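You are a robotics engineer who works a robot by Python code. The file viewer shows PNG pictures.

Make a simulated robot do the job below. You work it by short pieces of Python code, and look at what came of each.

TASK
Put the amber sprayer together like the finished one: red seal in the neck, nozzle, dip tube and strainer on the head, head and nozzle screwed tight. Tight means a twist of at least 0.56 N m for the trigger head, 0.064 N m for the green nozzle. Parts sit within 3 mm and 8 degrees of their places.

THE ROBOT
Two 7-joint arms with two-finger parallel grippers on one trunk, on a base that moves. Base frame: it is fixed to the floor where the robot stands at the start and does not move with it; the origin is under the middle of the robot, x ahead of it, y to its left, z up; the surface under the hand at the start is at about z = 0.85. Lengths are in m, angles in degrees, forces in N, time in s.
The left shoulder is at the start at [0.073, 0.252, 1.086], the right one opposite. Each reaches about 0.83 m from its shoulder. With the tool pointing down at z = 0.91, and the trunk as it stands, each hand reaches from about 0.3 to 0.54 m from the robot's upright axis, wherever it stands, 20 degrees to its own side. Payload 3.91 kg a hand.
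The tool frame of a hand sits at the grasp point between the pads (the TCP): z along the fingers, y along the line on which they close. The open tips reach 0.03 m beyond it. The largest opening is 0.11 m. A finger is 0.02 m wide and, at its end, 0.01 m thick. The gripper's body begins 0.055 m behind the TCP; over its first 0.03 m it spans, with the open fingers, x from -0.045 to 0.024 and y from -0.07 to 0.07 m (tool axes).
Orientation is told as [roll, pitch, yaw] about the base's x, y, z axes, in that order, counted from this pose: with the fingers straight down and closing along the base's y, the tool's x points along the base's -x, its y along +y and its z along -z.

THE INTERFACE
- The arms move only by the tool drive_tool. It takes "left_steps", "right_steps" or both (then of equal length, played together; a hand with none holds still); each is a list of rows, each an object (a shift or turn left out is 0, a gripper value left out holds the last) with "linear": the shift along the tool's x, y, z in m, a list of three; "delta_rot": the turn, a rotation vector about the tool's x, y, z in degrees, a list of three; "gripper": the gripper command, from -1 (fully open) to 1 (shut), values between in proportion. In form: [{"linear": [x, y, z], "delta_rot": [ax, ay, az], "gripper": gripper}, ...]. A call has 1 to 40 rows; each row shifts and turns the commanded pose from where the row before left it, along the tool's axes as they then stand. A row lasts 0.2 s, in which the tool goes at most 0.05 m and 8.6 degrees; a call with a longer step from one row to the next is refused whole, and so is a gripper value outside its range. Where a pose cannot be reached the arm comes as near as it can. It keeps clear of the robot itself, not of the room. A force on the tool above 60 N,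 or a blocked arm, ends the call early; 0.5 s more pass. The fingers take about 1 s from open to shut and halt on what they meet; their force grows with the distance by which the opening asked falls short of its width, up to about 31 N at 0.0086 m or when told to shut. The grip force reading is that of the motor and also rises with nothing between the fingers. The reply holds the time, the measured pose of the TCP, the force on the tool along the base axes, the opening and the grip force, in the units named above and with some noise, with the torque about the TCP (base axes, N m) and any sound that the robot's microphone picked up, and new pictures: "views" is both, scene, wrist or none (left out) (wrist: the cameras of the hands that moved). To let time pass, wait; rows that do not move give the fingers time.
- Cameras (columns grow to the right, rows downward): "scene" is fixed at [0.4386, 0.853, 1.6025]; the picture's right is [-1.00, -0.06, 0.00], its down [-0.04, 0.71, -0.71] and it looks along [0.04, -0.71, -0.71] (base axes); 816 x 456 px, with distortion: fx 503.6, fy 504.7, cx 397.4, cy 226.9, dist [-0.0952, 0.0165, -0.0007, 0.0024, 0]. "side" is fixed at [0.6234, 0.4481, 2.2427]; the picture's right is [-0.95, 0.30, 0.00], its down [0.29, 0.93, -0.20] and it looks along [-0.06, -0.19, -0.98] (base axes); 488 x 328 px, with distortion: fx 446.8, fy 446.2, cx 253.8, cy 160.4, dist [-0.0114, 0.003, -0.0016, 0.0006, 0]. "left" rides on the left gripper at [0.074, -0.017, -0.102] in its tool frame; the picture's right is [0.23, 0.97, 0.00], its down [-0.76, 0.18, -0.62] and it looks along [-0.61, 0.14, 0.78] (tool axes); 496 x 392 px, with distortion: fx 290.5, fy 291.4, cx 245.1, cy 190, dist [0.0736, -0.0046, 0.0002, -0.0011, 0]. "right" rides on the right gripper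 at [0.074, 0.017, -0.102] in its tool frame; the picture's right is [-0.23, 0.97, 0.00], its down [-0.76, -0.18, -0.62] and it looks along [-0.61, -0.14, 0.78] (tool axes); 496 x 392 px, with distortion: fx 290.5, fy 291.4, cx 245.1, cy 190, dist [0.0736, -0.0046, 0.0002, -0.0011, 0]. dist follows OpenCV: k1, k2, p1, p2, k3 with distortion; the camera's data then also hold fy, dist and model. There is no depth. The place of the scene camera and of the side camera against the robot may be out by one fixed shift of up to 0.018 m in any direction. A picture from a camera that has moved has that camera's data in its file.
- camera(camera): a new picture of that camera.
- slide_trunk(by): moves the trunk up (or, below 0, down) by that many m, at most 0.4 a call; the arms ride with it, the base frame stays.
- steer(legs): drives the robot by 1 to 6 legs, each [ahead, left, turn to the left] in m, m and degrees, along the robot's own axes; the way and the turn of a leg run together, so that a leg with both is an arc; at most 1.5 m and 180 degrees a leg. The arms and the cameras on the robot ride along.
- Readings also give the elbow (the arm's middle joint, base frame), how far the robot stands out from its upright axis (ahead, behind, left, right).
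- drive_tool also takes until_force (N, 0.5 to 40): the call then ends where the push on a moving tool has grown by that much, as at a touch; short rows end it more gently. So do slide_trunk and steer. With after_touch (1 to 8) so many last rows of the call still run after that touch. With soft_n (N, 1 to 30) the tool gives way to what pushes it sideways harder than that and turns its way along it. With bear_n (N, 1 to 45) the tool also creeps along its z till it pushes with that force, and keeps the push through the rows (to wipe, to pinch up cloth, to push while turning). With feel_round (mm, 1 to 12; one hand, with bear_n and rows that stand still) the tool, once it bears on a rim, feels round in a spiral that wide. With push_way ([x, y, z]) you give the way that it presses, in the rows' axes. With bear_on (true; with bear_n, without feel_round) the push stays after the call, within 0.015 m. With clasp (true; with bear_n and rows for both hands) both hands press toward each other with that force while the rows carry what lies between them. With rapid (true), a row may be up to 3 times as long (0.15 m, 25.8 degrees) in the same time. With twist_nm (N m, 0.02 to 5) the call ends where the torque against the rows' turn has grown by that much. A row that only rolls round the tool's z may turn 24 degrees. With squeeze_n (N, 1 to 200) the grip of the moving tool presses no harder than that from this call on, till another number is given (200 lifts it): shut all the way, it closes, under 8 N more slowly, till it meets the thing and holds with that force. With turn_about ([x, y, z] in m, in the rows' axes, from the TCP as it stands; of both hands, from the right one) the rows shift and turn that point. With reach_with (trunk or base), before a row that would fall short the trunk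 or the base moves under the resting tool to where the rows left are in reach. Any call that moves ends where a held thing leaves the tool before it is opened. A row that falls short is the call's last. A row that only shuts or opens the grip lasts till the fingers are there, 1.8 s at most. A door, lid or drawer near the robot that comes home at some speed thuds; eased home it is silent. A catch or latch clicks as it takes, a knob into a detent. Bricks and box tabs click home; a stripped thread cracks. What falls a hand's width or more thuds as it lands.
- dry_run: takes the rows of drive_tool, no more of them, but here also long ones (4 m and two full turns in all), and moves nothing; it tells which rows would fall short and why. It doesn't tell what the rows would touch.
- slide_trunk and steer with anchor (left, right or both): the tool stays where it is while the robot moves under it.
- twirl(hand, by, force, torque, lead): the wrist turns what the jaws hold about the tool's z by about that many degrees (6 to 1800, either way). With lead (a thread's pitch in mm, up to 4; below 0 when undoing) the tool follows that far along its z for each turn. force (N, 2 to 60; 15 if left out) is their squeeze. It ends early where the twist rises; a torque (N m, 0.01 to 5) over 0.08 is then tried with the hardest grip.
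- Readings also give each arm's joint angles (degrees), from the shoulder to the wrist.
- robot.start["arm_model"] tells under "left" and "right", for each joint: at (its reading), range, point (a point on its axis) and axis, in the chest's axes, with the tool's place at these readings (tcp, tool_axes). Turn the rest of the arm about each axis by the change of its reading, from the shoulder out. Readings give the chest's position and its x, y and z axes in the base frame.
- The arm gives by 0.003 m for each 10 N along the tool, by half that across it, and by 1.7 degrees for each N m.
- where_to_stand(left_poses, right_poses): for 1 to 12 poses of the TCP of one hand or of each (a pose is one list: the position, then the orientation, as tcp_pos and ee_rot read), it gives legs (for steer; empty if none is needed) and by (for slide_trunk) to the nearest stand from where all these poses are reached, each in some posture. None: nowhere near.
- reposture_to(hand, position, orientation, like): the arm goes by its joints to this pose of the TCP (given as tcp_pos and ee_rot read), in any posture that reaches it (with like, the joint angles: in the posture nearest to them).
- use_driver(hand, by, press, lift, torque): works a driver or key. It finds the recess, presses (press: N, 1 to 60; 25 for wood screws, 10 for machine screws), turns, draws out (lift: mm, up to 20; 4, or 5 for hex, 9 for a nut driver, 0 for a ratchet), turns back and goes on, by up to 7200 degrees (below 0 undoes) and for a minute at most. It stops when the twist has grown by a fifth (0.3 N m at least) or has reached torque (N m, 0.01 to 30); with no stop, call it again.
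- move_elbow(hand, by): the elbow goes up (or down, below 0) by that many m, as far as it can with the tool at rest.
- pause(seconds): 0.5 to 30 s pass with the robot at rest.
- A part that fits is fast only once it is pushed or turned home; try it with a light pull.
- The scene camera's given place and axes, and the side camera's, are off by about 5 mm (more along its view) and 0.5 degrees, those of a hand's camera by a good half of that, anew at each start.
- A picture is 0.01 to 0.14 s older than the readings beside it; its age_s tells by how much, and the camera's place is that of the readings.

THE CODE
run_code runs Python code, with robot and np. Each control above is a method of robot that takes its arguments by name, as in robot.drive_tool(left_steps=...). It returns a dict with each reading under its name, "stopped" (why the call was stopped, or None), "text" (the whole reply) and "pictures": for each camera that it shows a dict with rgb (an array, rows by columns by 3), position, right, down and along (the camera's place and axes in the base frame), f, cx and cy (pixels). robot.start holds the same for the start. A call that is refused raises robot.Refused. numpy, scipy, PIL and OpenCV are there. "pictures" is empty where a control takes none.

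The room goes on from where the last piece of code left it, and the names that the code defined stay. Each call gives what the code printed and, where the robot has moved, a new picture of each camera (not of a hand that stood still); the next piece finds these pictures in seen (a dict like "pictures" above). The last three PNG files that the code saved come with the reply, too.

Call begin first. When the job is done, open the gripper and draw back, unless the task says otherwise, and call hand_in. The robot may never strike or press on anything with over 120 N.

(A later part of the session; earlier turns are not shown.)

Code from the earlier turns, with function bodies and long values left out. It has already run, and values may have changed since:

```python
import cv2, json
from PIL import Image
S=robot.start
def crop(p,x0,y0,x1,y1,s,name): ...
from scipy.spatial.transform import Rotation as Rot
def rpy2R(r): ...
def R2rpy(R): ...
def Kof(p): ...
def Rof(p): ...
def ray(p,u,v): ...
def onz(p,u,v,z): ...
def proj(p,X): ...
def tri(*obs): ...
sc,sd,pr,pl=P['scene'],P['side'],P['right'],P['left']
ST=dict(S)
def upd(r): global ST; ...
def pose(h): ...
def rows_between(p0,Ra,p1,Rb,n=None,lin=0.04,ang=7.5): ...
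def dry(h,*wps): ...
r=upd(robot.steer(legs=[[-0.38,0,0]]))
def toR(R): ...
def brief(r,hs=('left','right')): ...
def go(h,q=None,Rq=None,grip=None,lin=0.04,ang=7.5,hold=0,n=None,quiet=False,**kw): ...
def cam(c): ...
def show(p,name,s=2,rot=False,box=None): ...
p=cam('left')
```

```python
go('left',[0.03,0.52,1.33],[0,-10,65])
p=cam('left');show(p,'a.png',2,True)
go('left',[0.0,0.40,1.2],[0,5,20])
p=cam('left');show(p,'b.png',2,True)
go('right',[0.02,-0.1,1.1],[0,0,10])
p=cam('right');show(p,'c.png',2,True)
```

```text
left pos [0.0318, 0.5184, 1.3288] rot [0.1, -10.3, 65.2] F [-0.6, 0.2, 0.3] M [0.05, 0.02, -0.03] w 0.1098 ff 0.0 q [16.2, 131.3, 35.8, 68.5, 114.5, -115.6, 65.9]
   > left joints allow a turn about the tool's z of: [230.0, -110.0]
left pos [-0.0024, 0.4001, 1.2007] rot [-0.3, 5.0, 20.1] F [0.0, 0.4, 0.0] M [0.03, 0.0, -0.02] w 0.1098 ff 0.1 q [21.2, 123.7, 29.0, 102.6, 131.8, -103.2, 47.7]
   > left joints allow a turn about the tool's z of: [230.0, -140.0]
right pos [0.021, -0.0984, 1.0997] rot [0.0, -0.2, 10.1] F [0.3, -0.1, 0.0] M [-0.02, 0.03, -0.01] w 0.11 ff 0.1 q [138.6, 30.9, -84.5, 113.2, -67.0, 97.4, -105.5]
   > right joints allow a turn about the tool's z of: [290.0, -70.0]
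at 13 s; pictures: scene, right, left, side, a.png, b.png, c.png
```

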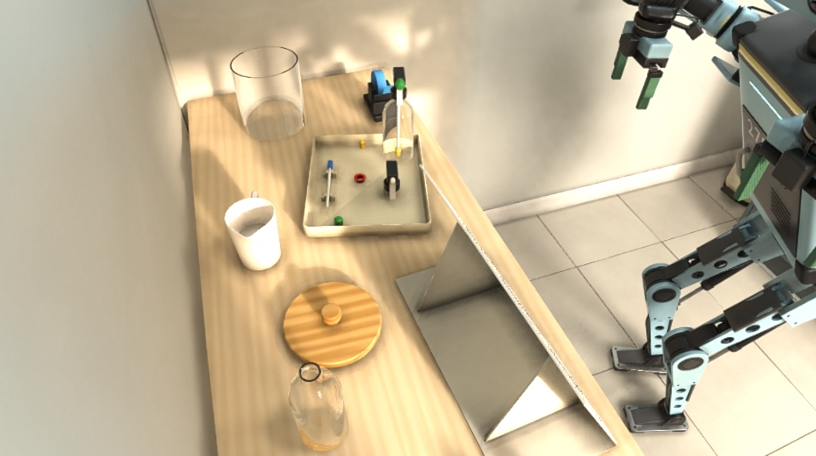

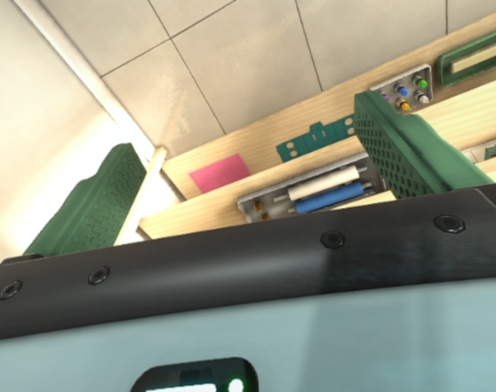

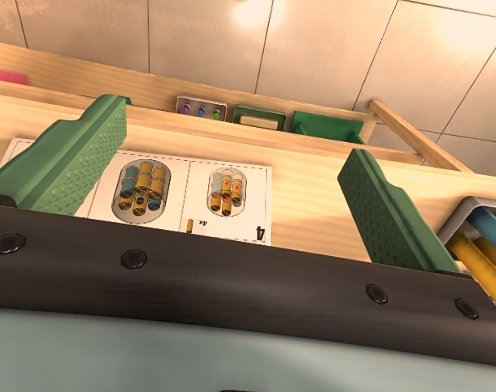

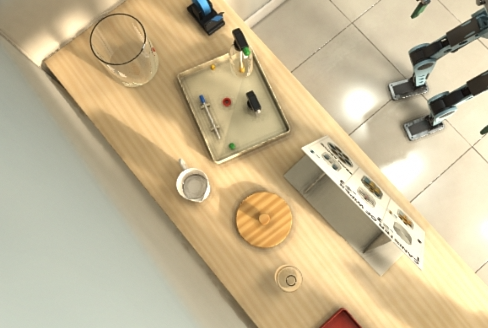

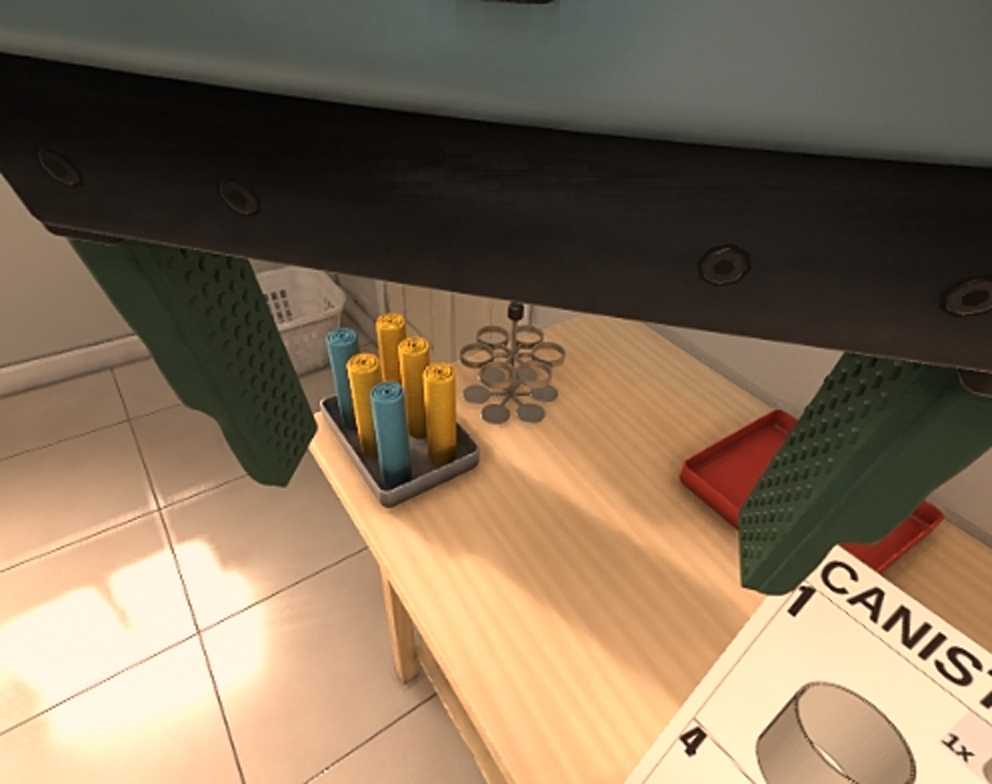

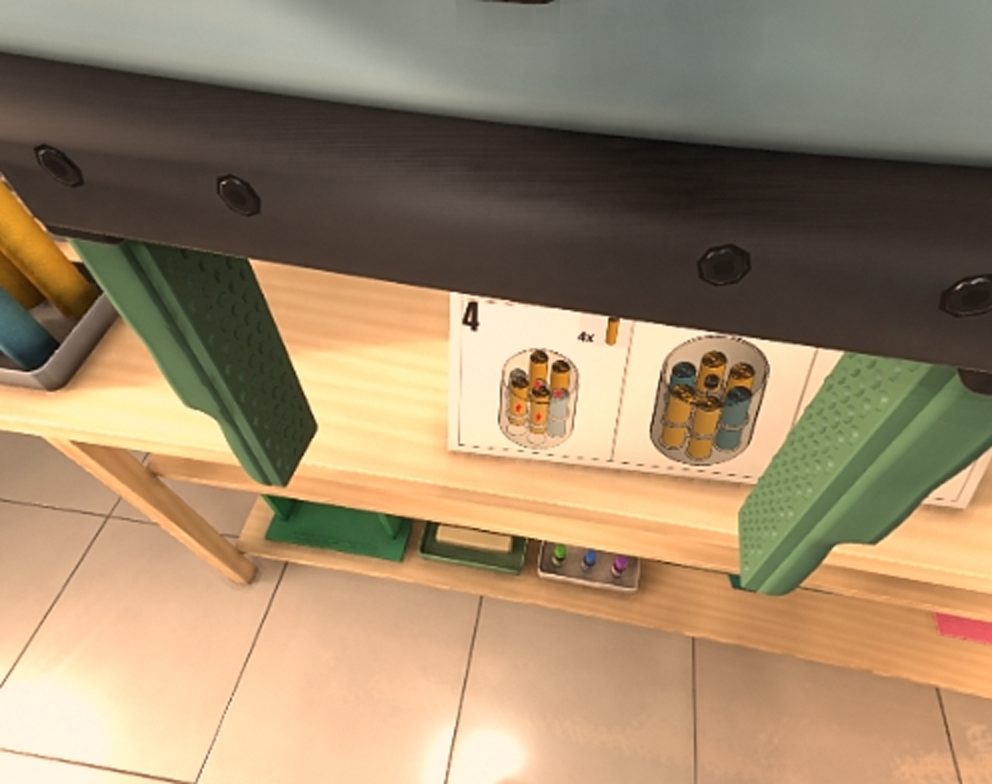

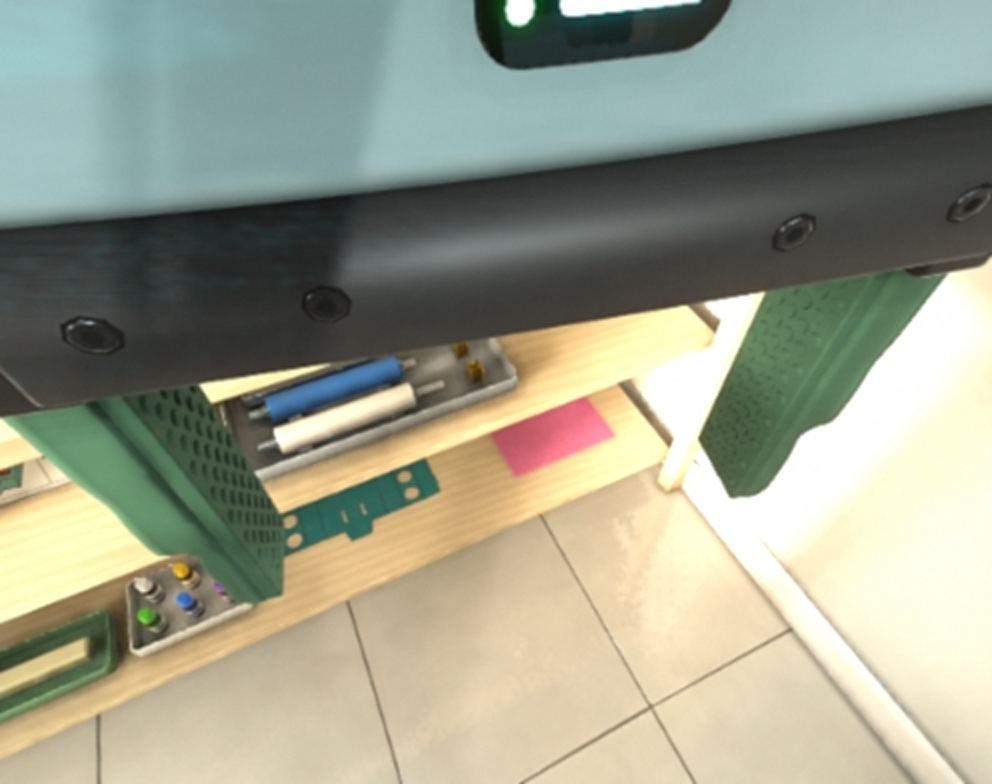

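```python
from scipy.optimize import least_squares
AM=S['arm_model']
def fk_chest(h,q):
    m=AM[h];R=np.eye(3);t=np.zeros(3);pts=[];axs=[]
    for i in range(7):
        a=np.array(m['axis'][i]);a=a/np.linalg.norm(a);p=np.array(m['point'][i])
        pts.append(R@p+t);axs.append(R@a)
        Ri=Rot.from_rotvec(a*np.radians(q[i]-m['at'][i])).as_matrix()
        t=R@(p-Ri@p)+t;R=R@Ri
    return R@np.array(m['tcp'])+t,R@np.array(m['tool_axes']).T,np.array(pts),np.array(axs)
def chest(): return np.array(ST['chest position']),np.array(ST['chest axes']).T
def fk(h,q,ch=None):
    c,C=ch or chest(); p,R,pts,ax=fk_chest(h,q)
    return C@p+c,C@R,pts@C.T+c,ax@C.T
for h in('left','right'):
    p,R,pts,ax=fk(h,ST[h+'_joint angles']);print(p,ST[h+'_tcp_pos'],R2rpy(R),ST[h+'_ee_rot'],pts,ST[h+'_elbow'])
    print(fk_chest(h,[0,0,0,0,0,0,0]))
poses=[[0.635,0.01,0.895,0,0,90],[0.60,0.114,0.9,0,0,0],[0.58,-0.154,0.9,0,0,0],[0.49,0.02,0.95,0,0,90]]
print(robot.where_to_stand(right_poses=poses))
print(robot.where_to_stand(left_poses=[[0.635,0.01,0.895,0,0,-90],[0.60,0.114,0.9,0,0,0]]))
print(robot.where_to_stand(left_poses=[[0.56,0.546,1.02,0,0,0]]))
```

```text
[-0.0018  0.4001  1.2015] [-0.0022, 0.4005, 1.2011] [-0.2129  5.0054 19.9464] [-0.3, 5.0, 20.1] [[-0.3142  0.1824  1.1278]
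 [-0.314   0.2524  1.1278]
 [-0.3074  0.3354  1.183 ]
 [-0.2645  0.5207  1.3206]
 [-0.1701  0.4995  1.3554]
 [ 0.0135  0.4065  1.3908]
 [ 0.0091  0.4046  1.3361]] [-0.2639, 0.5194, 1.3204]
(array([ 0.0198,  0.2519, -0.83  ]), array([[-1.    , -0.    , -0.0002],
       [-0.    ,  1.    ,  0.    ],
       [ 0.0002,  0.    , -1.    ]]), array([[ 0.02  ,  0.182 ,  0.    ],
       [ 0.02  ,  0.252 ,  0.    ],
       [ 0.02  ,  0.252 , -0.0999],
       [ 0.0499,  0.252 , -0.3328],
       [ 0.0199,  0.252 , -0.4311],
       [ 0.0198,  0.2519, -0.64  ],
       [ 0.0199,  0.2519, -0.6949]]), array([[ 0.    , -1.    ,  0.    ],
       [ 1.    ,  0.    , -0.0001],
       [ 0.0002,  0.0001,  1.    ],
       [ 0.    , -1.    , -0.    ],
       [ 0.0002,  0.    ,  1.    ],
       [ 0.0001, -1.    ,  0.    ],
       [ 0.0002, -0.    ,  1.    ]]))
[ 0.0211 -0.0983  1.0999] [0.021, -0.0984, 1.0997] [-0.0081 -0.1986 10.0616] [0.0, -0.2, 10.1] [[-0.315  -0.1816  1.1277]
 [-0.3151 -0.2516  1.1277]
 [-0.2352 -0.303   1.1585]
 [-0.0356 -0.3974  1.2384]
 [ 0.0009 -0.3046  1.2629]
 [ 0.0205 -0.0983  1.29  ]
 [ 0.0206 -0.0982  1.235 ]] [-0.0343, -0.3958, 1.2381]
(array([ 0.02  , -0.2521, -0.83  ]), array([[-1.    ,  0.0002,  0.0001],
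       [ 0.0001,  1.    ,  0.0001],
       [-0.0001, -0.    , -1.    ]]), array([[ 0.02  , -0.182 ,  0.    ],
       [ 0.02  , -0.252 ,  0.    ],
       [ 0.02  , -0.252 , -0.0998],
       [ 0.05  , -0.252 , -0.3327],
       [ 0.02  , -0.252 , -0.431 ],
       [ 0.02  , -0.2519, -0.64  ],
       [ 0.02  , -0.252 , -0.695 ]]), array([[ 0.    , -1.    ,  0.    ],
       [-1.    ,  0.    , -0.    ],
       [ 0.0001,  0.    , -1.    ],
       [ 0.    , -1.    , -0.0001],
       [ 0.0001, -0.    , -1.    ],
       [-0.    , -1.    , -0.    ],
       [ 0.0001,  0.0001, -1.    ]]))
{'stopped': None, 'text': 'legs: [[0.375, 0.15, 0.0], [0.0, 0.0, 15.0]]\nby: 0.0', 'legs': [[0.375, 0.15, 0.0], [0.0, 0.0, 15.0]], 'by': 0.0, 'pictures': {}}
{'stopped': None, 'text': 'legs: [[0.45, -0.15, 0.0]]\nby: 0.0', 'legs': [[0.45, -0.15, 0.0]], 'by': 0.0, 'pictures': {}}
{'stopped': None, 'text': 'legs: [[0.375, 0.225, 0.0]]\nby: 0.0', 'legs': [[0.375, 0.225, 0.0]], 'by': 0.0, 'pictures': {}}
at 13 s; pictures: scene, side
```

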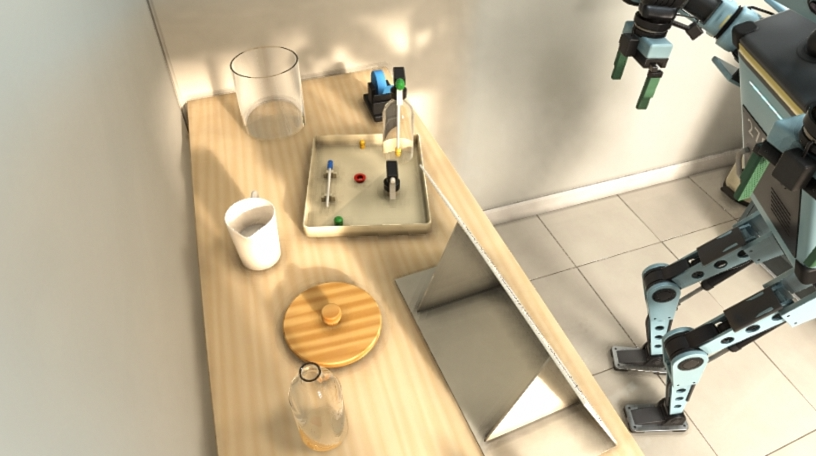

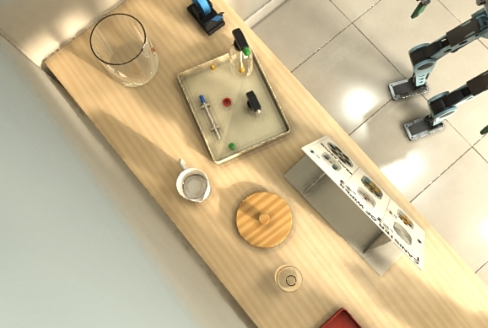

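```python
go('left',[0.03,0.40,1.29],[0,-5,0])
go('right',[0.03,-0.03,1.25],[0,0,0])
def steer_to(x,y,hd,**kw):
    x0,y0,h0=ST['robot x, y, heading'];c,s=np.cos(np.radians(h0)),np.sin(np.radians(h0))
    dx,dy=x-x0,y-y0
    legs=[[float(c*dx+s*dy),float(-s*dx+c*dy),0.]]
    if abs(hd-h0)>1: legs.append([0,0,float(hd-h0)])
    r=upd(robot.steer(legs=legs,**kw));print(r['text']);return r
r=steer_to(0.03,-0.04,8)
```

```text
left pos [0.0323, 0.3994, 1.2912] rot [0.0, -4.5, -0.6] F [-0.5, -0.1, 0.0] M [-0.02, 0.04, 0.01] w 0.1098 ff 0.0 q [17.3, 130.9, 38.6, 87.2, 130.4, -106.6, 22.3]
   > left joints allow a turn about the tool's z of: [200.0, -160.0]
right pos [0.0277, -0.029, 1.2523] rot [-0.1, 0.3, 0.0] F [0.0, -0.4, 0.3] M [-0.01, 0.01, 0.02] w 0.11 ff 0.1 q [152.7, 13.5, -79.8, 83.7, -55.8, 109.9, -100.6]
   > right joints allow a turn about the tool's z of: [60.0, -70.0]
t: 18.6
left_tcp_pos: [0.3834, 0.4046, 1.2911]
left_ee_rot: [0.0, -4.8, 7.2]
left_force: [-0.2, -0.5, 0.5]
left_moment: [0.02, -0.01, -0.01]
left_grip_width: 0.1098
left_finger_force: 0.1
left_joint angles: [17.7, 130.7, 38.6, 87.4, 130.2, -106.5, 22.5]
left_elbow: [0.0902, 0.4552, 1.349]
right_tcp_pos: [0.4397, -0.0215, 1.2512]
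right_ee_rot: [-0.1, 0.1, 7.6]
right_force: [-0.1, -0.4, -1.1]
right_moment: [-0.03, -0.01, -0.04]
right_grip_width: 0.11
right_finger_force: 0.1
right_joint angles: [152.7, 13.7, -79.8, 83.9, -55.9, 109.8, -100.7]
right_elbow: [0.3992, -0.3009, 1.3214]
trunk travel left (down, up): [-0.391, 0.123]
robot x, y, heading: [0.029, -0.0453, 7.6]
stands out: [0.455, 0.294, 0.57, 0.371]
chest position: [0.0777, -0.0402, 1.1367]
chest axes: [[0.8782, 0.1169, -0.4638], [-0.1318, 0.9913, 0.0002], [0.4598, 0.0609, 0.8859]]
at 19 s; pictures: scene, right, left, side
```

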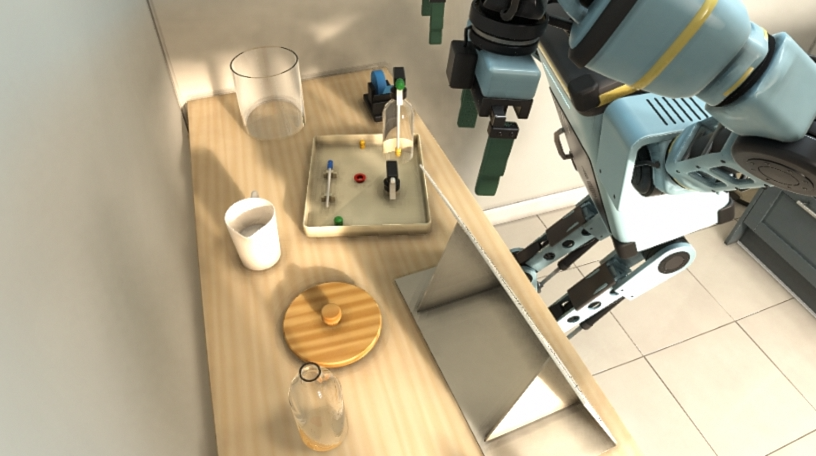

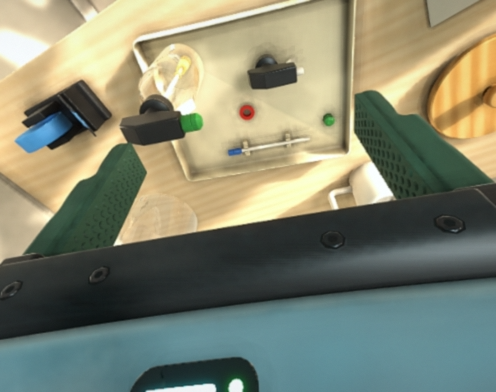

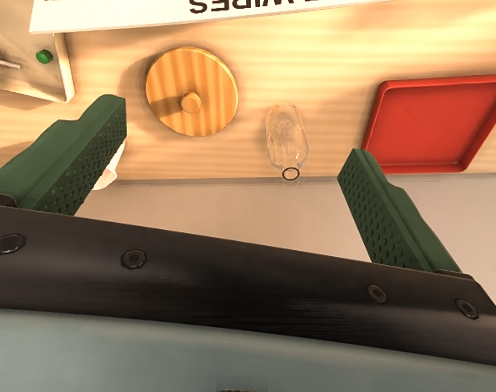

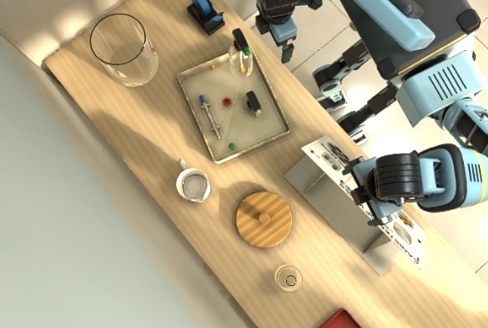

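```python
V={}
def snap(name,h):
    p=cam(h); p=dict(p); p['hand']=h; p['tcp'],p['Rt']=pose(h); V[name]=p; return p
print(robot.camera(camera='right').keys())
snap('r0','right');snap('l0','left')
for nm,q,o in [('r1',[0.50,0.03,1.17],[0,0,0]),('r2',[0.53,0.05,1.17],[0,0,45]),('r3',[0.55,0.0,1.17],[0,0,-40])]:
    print(dry('right',(q,o)))
    go('right',q,o,hold=2); snap(nm,'right'); print(ST['right_elbow']); show(V[nm],nm+'.png',2)
```

```text
dict_keys(['stopped', 'text', 'taken', 'pictures'])
every row is in reach
right pos [0.4992, 0.0322, 1.1698] rot [0.2, 0.3, 0.1] F [0.2, 0.1, -0.3] M [0.02, -0.01, 0.01] w 0.11 ff 0.0 q [144.3, 6.6, -86.0, 75.8, -65.2, 102.6, -99.7]
   > right joints allow a turn about the tool's z of: [290.0, -70.0]
[0.4241, -0.256, 1.2774]
every row is in reach
right pos [0.5281, 0.0508, 1.1674] rot [-0.3, 0.1, 45.2] F [-0.2, 0.7, -0.2] M [-0.03, -0.04, 0.0] w 0.11 ff 0.0 q [141.1, 1.2, -83.1, 64.7, -71.4, 106.3, -150.1]
   > right joints allow a turn about the tool's z of: [340.0, -20.0]
[0.4289, -0.2233, 1.2653]
every row is in reach
right pos [0.551, 0.0001, 1.1707] rot [0.1, 0.0, -40.3] F [-0.3, 0.4, -0.2] M [-0.02, -0.02, -0.02] w 0.11 ff 0.1 q [145.4, 9.1, -91.2, 68.9, -65.2, 102.4, -69.8]
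   > right joints allow a turn about the tool's z of: [260.0, -100.0]
[0.4276, -0.269, 1.2808]
at 25 s; pictures: scene, right, side, r1.png, r2.png, r3.png
```

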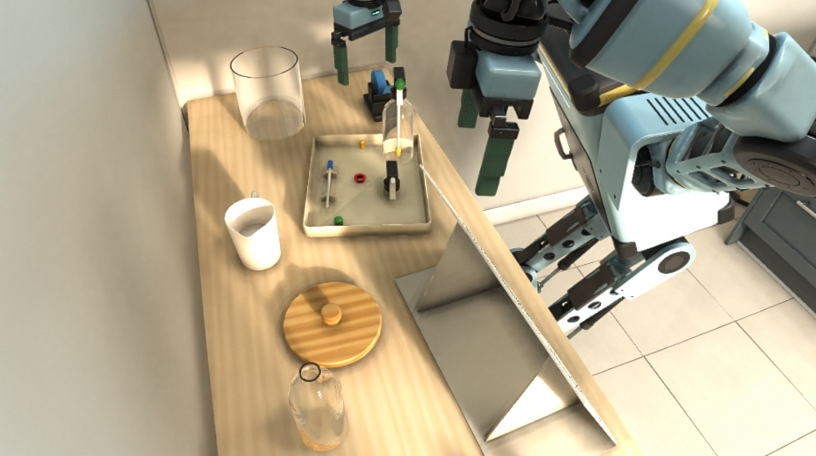

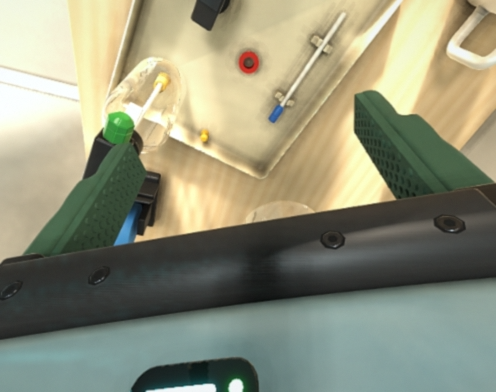

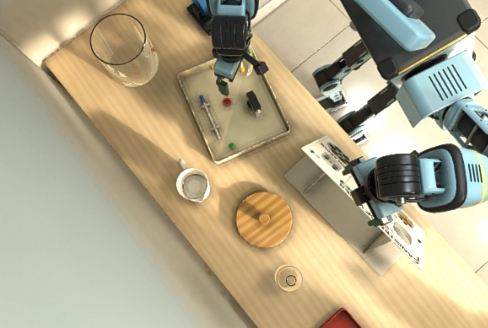

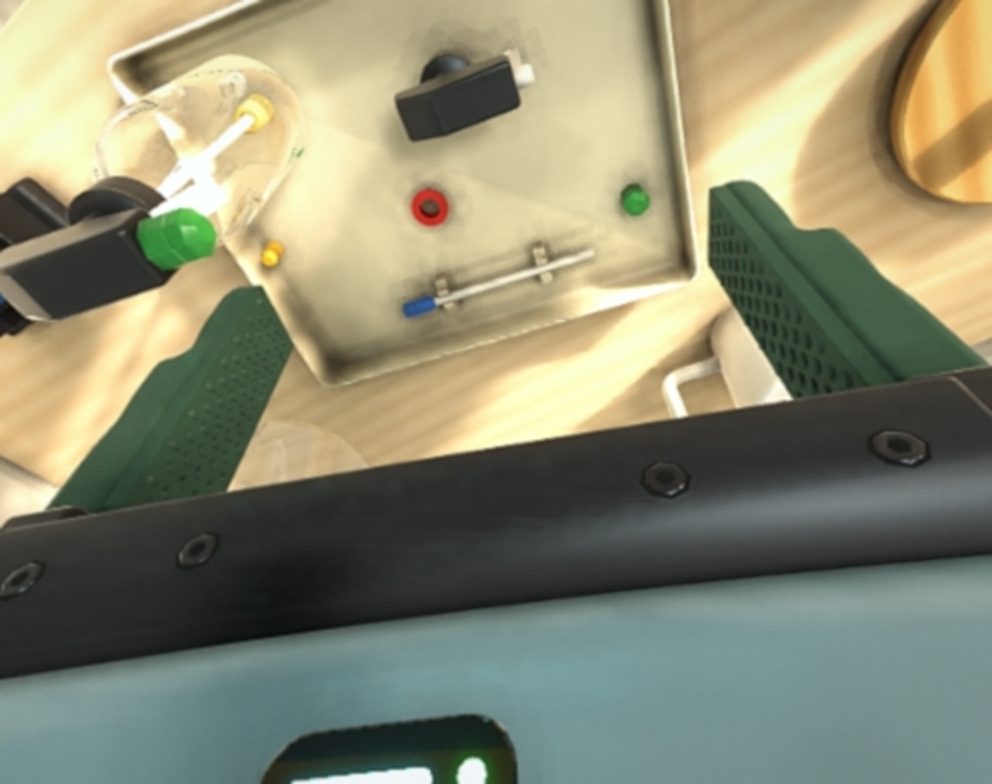

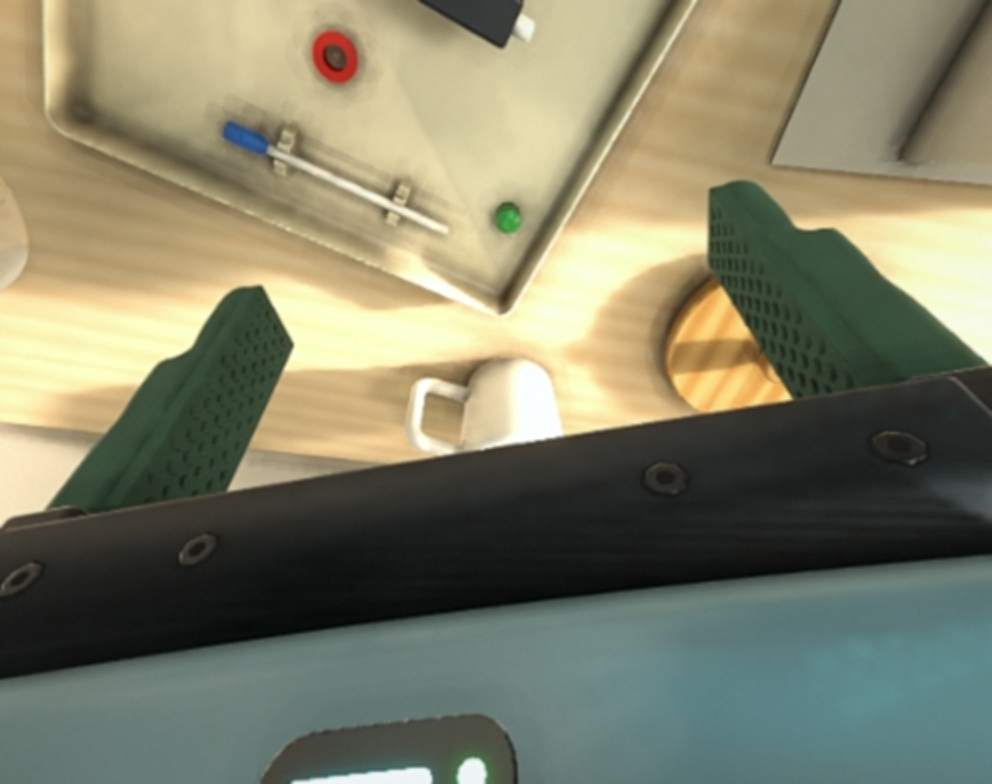

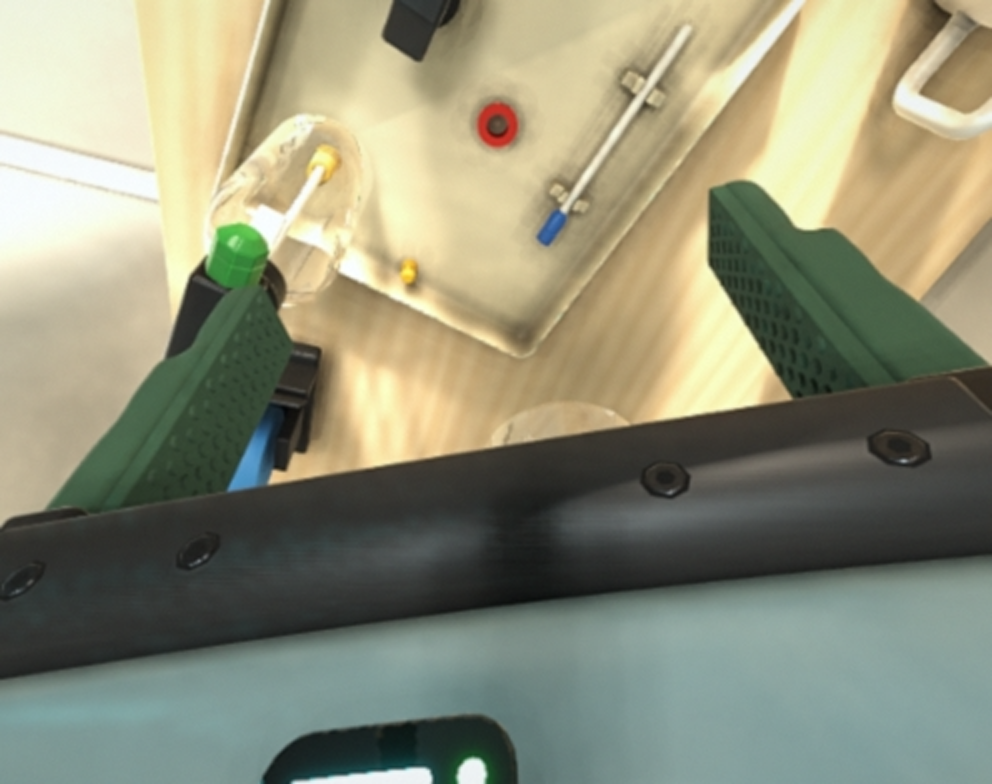

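```python
def mask(p,col):
    hsv=cv2.cvtColor(p['rgb'],cv2.COLOR_RGB2HSV).astype(int);H,Sa,Va=hsv[...,0],hsv[...,1],hsv[...,2]
    if col=='red': return ((H<7)|(H>172))&(Sa>130)&(Va>50)
    if col=='green': return (H>48)&(H<75)&(Sa>135)&(Va>40)
    if col=='blue': return (H>98)&(H<122)&(Sa>110)&(Va>50)
    if col=='yellow': return (H>16)&(H<32)&(Sa>165)&(Va>110)
def blob(p,col,uv,rad=14):
    m=mask(p,col).astype(np.uint8);yy,xx=np.mgrid[:m.shape[0],:m.shape[1]]
    m&=(((xx-uv[0])**2+(yy-uv[1])**2)<rad**2).astype(np.uint8)
    cs,_=cv2.findContours(m,cv2.RETR_EXTERNAL,cv2.CHAIN_APPROX_NONE)
    if not cs: return None
    c=max(cs,key=cv2.contourArea); f=np.zeros_like(m); cv2.fillPoly(f,[cv2.convexHull(c)],1)
    if f.sum()<8: return None
    return np.array([xx[f>0].mean(),yy[f>0].mean()])
OBJ=dict(seal=('red',[0.5716,-0.0291,0.8732]),nozzle=('green',[0.5986,0.114,0.8758]),strainer=('yellow',[0.5801,-0.1539,0.8763]),blue=('blue',[0.6429,-0.058,0.8848]))
p=dict(pr);p['hand']='right';p['tcp']=np.array(S['right_tcp_pos']);p['Rt']=rpy2R(S['right_ee_rot']);V['rs']=p
p=dict(pl);p['hand']='left';p['tcp']=np.array(S['left_tcp_pos']);p['Rt']=rpy2R(S['left_ee_rot']);V['ls']=p
for k,(c,X) in OBJ.items():
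    obs=[]
    for n,p in V.items():
        if p['hand']!='right':continue
        uv=proj(p,X)
        if 10<uv[0]<480 and 10<uv[1]<220:
            b=blob(p,c,uv,20)
            if b is not None: obs.append((p,*b))
    print(k,len(obs),tri(*obs))
# obstacles as spheres
def seg(a,b,r,st=0.015):
    a,b=np.array(a,float),np.array(b,float);n=int(np.linalg.norm(b-a)/st)+2
    return [[*(a+(b-a)*t),r] for t in np.linspace(0,1,n)]
print('card',tri((V['l0'],30,33),(sd,302,148),(sc,420,165)))
for uv in [(302,148),(423,269)]: print(onz(sd,*uv,1.12))
print('card foot',onz(sd,327,136,0.85),onz(sc,617,445,0.85),onz(sc,396,280,0.85))
print('canister',tri((sc,265,62),(sd,118,39)),'jug',tri((sc,250,213),(sd,193,186)),'tape',tri((sc,378,73),(sd,204,4)))
print('fin head top',tri((V['r0'],150,133),(sc,399,72)))
```

```text
seal 5 (array([ 0.582 , -0.0324,  0.8483]), array([0.0006, 0.0015, 0.0038, 0.0043, 0.0015]))
nozzle 4 (array([0.6103, 0.1148, 0.8576]), array([0.0013, 0.0037, 0.0025, 0.0015]))
strainer 3 (array([ 0.5888, -0.1596,  0.8525]), array([0.0009, 0.0017, 0.0015]))
blue 5 (array([ 0.6571, -0.0634,  0.8558]), array([0.0007, 0.0014, 0.0038, 0.0041, 0.0014]))
card (array([0.4354, 0.2369, 1.1254]), array([0.0028, 0.0096, 0.0071]))
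[0.4254 0.2318 1.12  ]
[0.2399 0.6094 1.12  ]
card foot [0.2883 0.1662 0.85  ] [0.1258 0.5466 0.85  ] [0.4788 0.2459 0.85  ]
canister (array([ 0.8237, -0.2532,  1.0377]), array([0.0045, 0.0045])) jug (array([0.7367, 0.2217, 0.9902]), array([0.0049, 0.0049])) tape (array([ 0.5528, -0.3209,  0.9795]), array([0.0082, 0.0082]))
fin head top (array([ 0.4948, -0.1236,  1.0853]), array([0.0011, 0.0011]))
at 25 s; pictures: none, as the robot has not moved
```

```python
OB={}
ca,cb=np.array([0.432,0.232,1.125]),np.array([0.245,0.612,1.125]);fa,fb=np.array([0.30,0.165,0.85]),np.array([0.113,0.545,0.85])
OB['card']=np.array(sum([seg(ca+(fa-ca)*t,cb+(fb-cb)*t,0.008) for t in np.linspace(0,1,22)],[]))
OB['fin']=np.array(seg([0.494,-0.122,0.88],[0.494,-0.122,0.99],0.04)+seg([0.494,-0.122,1.0],[0.494,-0.122,1.06],0.025)+seg([0.497,-0.155,1.075],[0.492,-0.075,1.075],0.02))
OB['can']=np.array(sum([seg([0.825+0.08*np.cos(a),-0.25+0.08*np.sin(a),0.85],[0.825+0.08*np.cos(a),-0.25+0.08*np.sin(a),1.04],0.01) for a in np.arange(0,6.28,0.25)],[]))
OB['jug']=np.array(sum([seg([0.74+0.045*np.cos(a),0.215+0.045*np.sin(a),0.85],[0.74+0.045*np.cos(a),0.215+0.045*np.sin(a),0.99],0.01) for a in np.arange(0,6.28,0.4)],[])+seg([0.75,0.14,0.87],[0.75,0.14,0.96],0.02))
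OB['tape']=np.array(seg([0.565,-0.35,0.91],[0.54,-0.27,0.9],0.06))
OB['lid']=np.array([[0.575+r*np.cos(a),0.365+r*np.sin(a),0.86,0.015] for r in(0.04,0.075) for a in np.arange(0,6.28,0.3)]+[[0.575,0.365,0.885,0.025]])
OB['head']=np.array(seg([0.498,0.0,0.91],[0.495,0.045,0.91],0.025))
OB['bottle']=np.array(seg([0.565,0.55,0.88],[0.565,0.55,0.99],0.04))
tn=np.array([0.912,0.41]);tt=np.array([-0.41,0.912])
def hand_spheres(h,p,R,w=0.11):
    sy=-1 if h=='left' else 1
    L=[]
    for s in(-1,1):
        L+=[[x,s*(w/2+0.005),z,0.006] for z in (0.024,0.012,0) for x in(-0.005,0.005)]
        L+=[[0,s*(w/2+0.01),z,0.012] for z in (-0.015,-0.03,-0.045)]
    L+=[[x,y,-0.07,0.016] for x in(-0.031,-0.01,0.01) for y in np.linspace(-0.056,0.056,7)]
    L+=[[x,y,-0.1,0.025] for x in(-0.035,0.005) for y in np.linspace(-0.045,0.045,4)]
    L+=[[0,0,-0.14,0.046],[0,0,-0.19,0.055],[0.082,sy*0.019,-0.112,0.025],[0.05,sy*0.01,-0.13,0.015]]
    L=np.array(L);return np.c_[L[:,:3]@R.T+p,L[:,3]]
def arm_spheres(h,q,ch=None):
    p,R,pts,ax=fk(h,q,ch)
    return np.array(seg(pts[1],pts[3],0.065,0.03)+seg(pts[3],pts[5],0.055,0.03))
def clear(Sp,skip=()):
    out={}
    for k,o in OB.items():
        if k in skip: continue
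        out[k]=(np.linalg.norm(Sp[:,None,:3]-o[None,:,:3],axis=2)-Sp[:,None,3]-o[None,:,3]).min()
    dn=Sp[:,:2]@tn
    out['table']=np.min(np.hypot(np.maximum(0.286-dn,0),np.maximum(Sp[:,2]-0.85,0))-Sp[:,3])
    out['backwall']=np.min(0.88-dn-Sp[:,3]); out['sidewall']=np.min(Sp[:,:2]@tt+0.76-Sp[:,3])
    return out
def ik(h,p,R,q0,ch=None,wq=1e-3):
    rg=np.array(AM[h]['range']);q0=np.clip(np.array(q0,float),rg[:,0]+1e-3,rg[:,1]-1e-3)
    def f(q):
        a,B,_,_=fk(h,q,ch);return np.r_[(a-p)*10,Rot.from_matrix(B@R.T).as_rotvec(),np.radians(q-q0)*wq]
    s=least_squares(f,q0,bounds=(rg[:,0],rg[:,1]),max_nfev=40,x_scale=50);return s.x,np.linalg.norm(s.fun[:3])/10,np.degrees(np.linalg.norm(s.fun[3:6]))
def fmt(c,lim=0.06): return {k:round(float(v),3) for k,v in sorted(c.items(),key=lambda x:x[1]) if v<lim}
def check(h,*wps,w=None,skip=(),d=True):
    p,R=pose(h);q=ST[h+'_joint angles'];w=ST[h+'_grip_width'] if w is None else w
    for p1,R1 in wps:
        p1=np.array(p1,float);R1=toR(R1);rv=Rot.from_matrix(R.T@R1).as_rotvec()
        n=max(2,int(np.linalg.norm(p1-p)/0.03),int(np.degrees(np.linalg.norm(rv))/12));mh={};ma={}
        for t in np.linspace(0,1,n+1)[1:]:
            pp=p+(p1-p)*t;RR=R@Rot.from_rotvec(rv*t).as_matrix();q,e,ea=ik(h,pp,RR,q)
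            for m,c in((mh,clear(hand_spheres(h,pp,RR,w),skip)),(ma,clear(arm_spheres(h,q),skip))):
                for k,v in c.items(): m[k]=min(m.get(k,9),v)
        print('  to',p1,'hand',fmt(mh),'arm',fmt(ma),'q',q.round(0),'err',round(e,3),round(ea,1),'elbow',fk(h,q)[2][3].round(2));p,R=p1,R1
    if d: print('  dry:',dry(h,*wps))
W=[([0.55,0.04,1.12],[0,0,0]),([0.56,0.04,1.02],[0,0,0]),([0.58,0.07,0.97],[0,-15,20]),([0.60,0.02,0.96],[0,-15,0]),([0.60,0.02,1.0],[0,0,-40])]
check('right',*W)
```

```text
to [0.55 0.04 1.12] hand {'fin': 0.045} arm {} q [ 139.    4.  -90.   68.  -71.  100. -107.] err 0.0 0.0 elbow [ 0.44 -0.24  1.25]
  to [0.56 0.04 1.02] hand {'fin': 0.048} arm {'fin': 0.054} q [ 131.    6.  -95.   74.  -77.   91. -105.] err 0.0 0.0 elbow [ 0.45 -0.25  1.2 ]
  to [0.58 0.07 0.97] hand {} arm {'fin': 0.016} q [ 128.    5.  -99.   80.  -92.   77. -117.] err 0.0 0.0 elbow [ 0.46 -0.24  1.18]
  to [0.6  0.02 0.96] hand {'fin': 0.049} arm {'fin': 0.011} q [ 128.   10. -102.   82.  -93.   79. -100.] err 0.0 0.0 elbow [ 0.46 -0.27  1.18]
  to [0.6  0.02 1.  ] hand {'fin': 0.048} arm {'fin': 0.024} q [128.   7. -97.  67. -78.  89. -73.] err 0.0 0.0 elbow [ 0.46 -0.25  1.19]
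  dry: every row is in reach
at 25 s; pictures: scene, side
```

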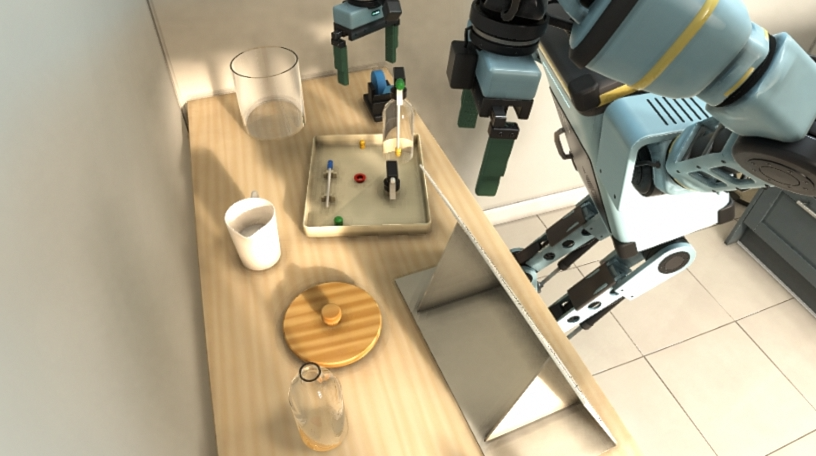

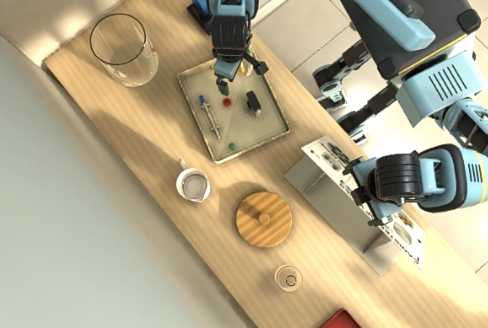

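```python
W=[([0.55,0.05,1.12],[0,0,-10]),([0.57,0.07,1.04],[0,0,-35]),([0.55,0.08,1.08],[20,-10,0]),([0.55,0.03,1.12],[0,12,20]),([0.52,0.06,1.10],[-15,-18,-10]),([0.52,0.08,1.06],[0,0,-70]),([0.5,0.08,1.17],[0,-15,-60])]
check('right',*W)
```

```text
to [0.55 0.05 1.12] hand {'fin': 0.046} arm {} q [139.   2. -91.  66. -70.  99. -97.] err 0.0 0.0 elbow [ 0.43 -0.23  1.25]
  to [0.57 0.07 1.04] hand {'fin': 0.057} arm {} q [133.  -1. -97.  63. -73.  91. -74.] err 0.0 0.0 elbow [ 0.44 -0.21  1.21]
  to [0.55 0.08 1.08] hand {} arm {} q [133.  12. -89.  86. -82.  74. -99.] err 0.0 0.0 elbow [ 0.45 -0.28  1.22]
  to [0.55 0.03 1.12] hand {'fin': 0.06} arm {} q [ 140.   -0.  -95.   56.  -60.  107. -134.] err 0.0 0.0 elbow [ 0.43 -0.22  1.25]
  to [0.52 0.06 1.1 ] hand {'fin': 0.047} arm {} q [ 148.   -7. -103.   72.  -73.  100.  -87.] err 0.0 0.0 elbow [ 0.4  -0.18  1.29]
  to [0.52 0.08 1.06] hand {'fin': 0.052} arm {} q [ 142.   -1. -103.   73.  -62.   85.  -33.] err 0.0 0.0 elbow [ 0.43 -0.21  1.26]
  to [0.5  0.08 1.17] hand {} arm {} q [153. -10. -99.  61. -63. 106. -45.] err 0.0 0.0 elbow [ 0.38 -0.17  1.31]
  dry: every row is in reach
at 25 s; pictures: scene, side
```

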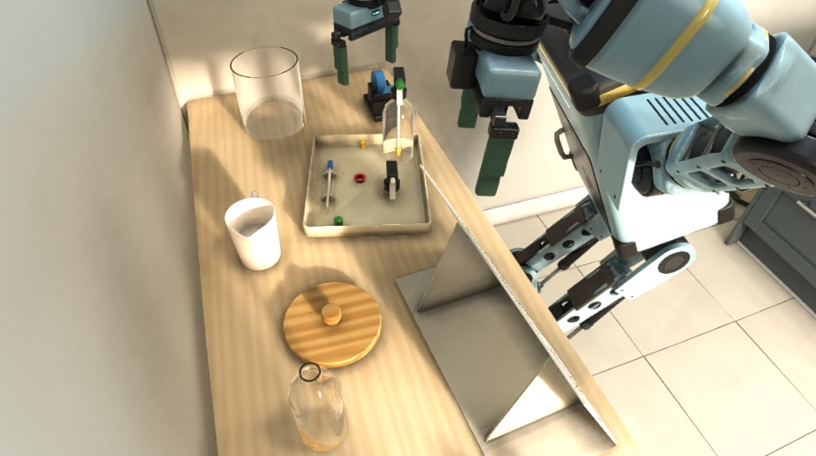

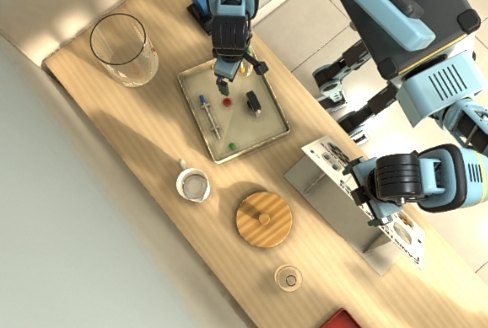

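```python
def now(h,skip=()):
    p,R=pose(h);a=clear(arm_spheres(h,ST[h+'_joint angles']),skip);b=clear(hand_spheres(h,p,R,ST[h+'_grip_width']),skip)
    print('   now hand',fmt(b),'arm',fmt(a),'elbow',ST[h+'_elbow']);return min(a.values())
for i,(q,o) in enumerate(W):
    go('right',q,o,hold=3); snap('r%d'%(i+4),'right')
    if now('right')<0.03: break
show(V['r5'],'a.png',3,box=(100,0,400,230));show(V['r9'],'b.png',2);show(V['r10'],'c.png',2)
```

```text
right pos [0.5513, 0.0487, 1.12] rot [-0.1, 0.2, -9.8] F [-1.0, 0.7, 0.2] M [0.02, 0.02, 0.01] w 0.11 ff 0.0 q [139.7, 2.2, -90.7, 65.4, -69.8, 99.3, -97.9]
   > right joints allow a turn about the tool's z of: [290.0, -70.0]
   now hand {'fin': 0.056} arm {} elbow [0.4361, -0.2273, 1.2523]
right pos [0.5691, 0.0705, 1.0419] rot [0.1, -0.2, -35.1] F [-0.4, 0.2, -0.5] M [-0.02, 0.01, 0.01] w 0.11 ff 0.0 q [135.5, -0.8, -97.8, 63.6, -71.1, 90.8, -74.0]
   > right joints allow a turn about the tool's z of: [260.0, -100.0]
   now hand {} arm {} elbow [0.4382, -0.2115, 1.2177]
right pos [0.55, 0.0799, 1.0811] rot [20.2, -10.1, 0.1] F [0.3, 0.1, 0.5] M [0.0, -0.01, 0.0] w 0.11 ff 0.0 q [135.0, 12.0, -89.4, 85.9, -80.7, 73.8, -98.9]
   > right joints allow a turn about the tool's z of: [300.0, -70.0]
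   now hand {} arm {} elbow [0.4504, -0.2841, 1.2215]
right pos [0.5499, 0.0289, 1.119] rot [0.1, 12.4, 19.8] F [0.3, -0.8, -0.1] M [0.0, -0.02, -0.01] w 0.11 ff 0.1 q [138.6, -0.2, -91.6, 55.4, -62.7, 108.8, -132.9]
   > right joints allow a turn about the tool's z of: [310.0, -40.0]
   now hand {'fin': 0.058} arm {} elbow [0.4325, -0.2156, 1.2401]
right pos [0.5199, 0.0623, 1.1001] rot [-14.8, -18.3, -10.1] F [0.4, 0.6, -1.2] M [0.02, 0.0, -0.02] w 0.11 ff 0.1 q [151.1, -7.5, -106.6, 72.4, -69.9, 97.7, -87.6]
   > right joints allow a turn about the tool's z of: [120.0, -80.0]
   now hand {'fin': 0.052} arm {} elbow [0.3942, -0.1794, 1.2922]
right pos [0.5189, 0.0793, 1.058] rot [-0.2, -0.3, -69.7] F [-0.5, -0.2, 0.5] M [0.0, 0.0, 0.01] w 0.11 ff 0.1 q [146.2, -1.4, -107.3, 72.9, -57.7, 83.2, -34.8]
   > right joints allow a turn about the tool's z of: [170.0, -140.0]
   now hand {} arm {} elbow [0.423, -0.2102, 1.27]
right pos [0.4998, 0.0772, 1.1698] rot [0.2, -14.6, -60.5] F [0.4, 0.4, -0.2] M [0.04, 0.02, 0.08] w 0.11 ff 0.1 q [157.3, -9.5, -104.6, 61.1, -57.2, 102.4, -47.0]
   > right joints allow a turn about the tool's z of: [40.0, -130.0]
   now hand {} arm {} elbow [0.3719, -0.169, 1.3204]
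at 37 s; pictures: scene, right, side, a.png, b.png, c.png
```

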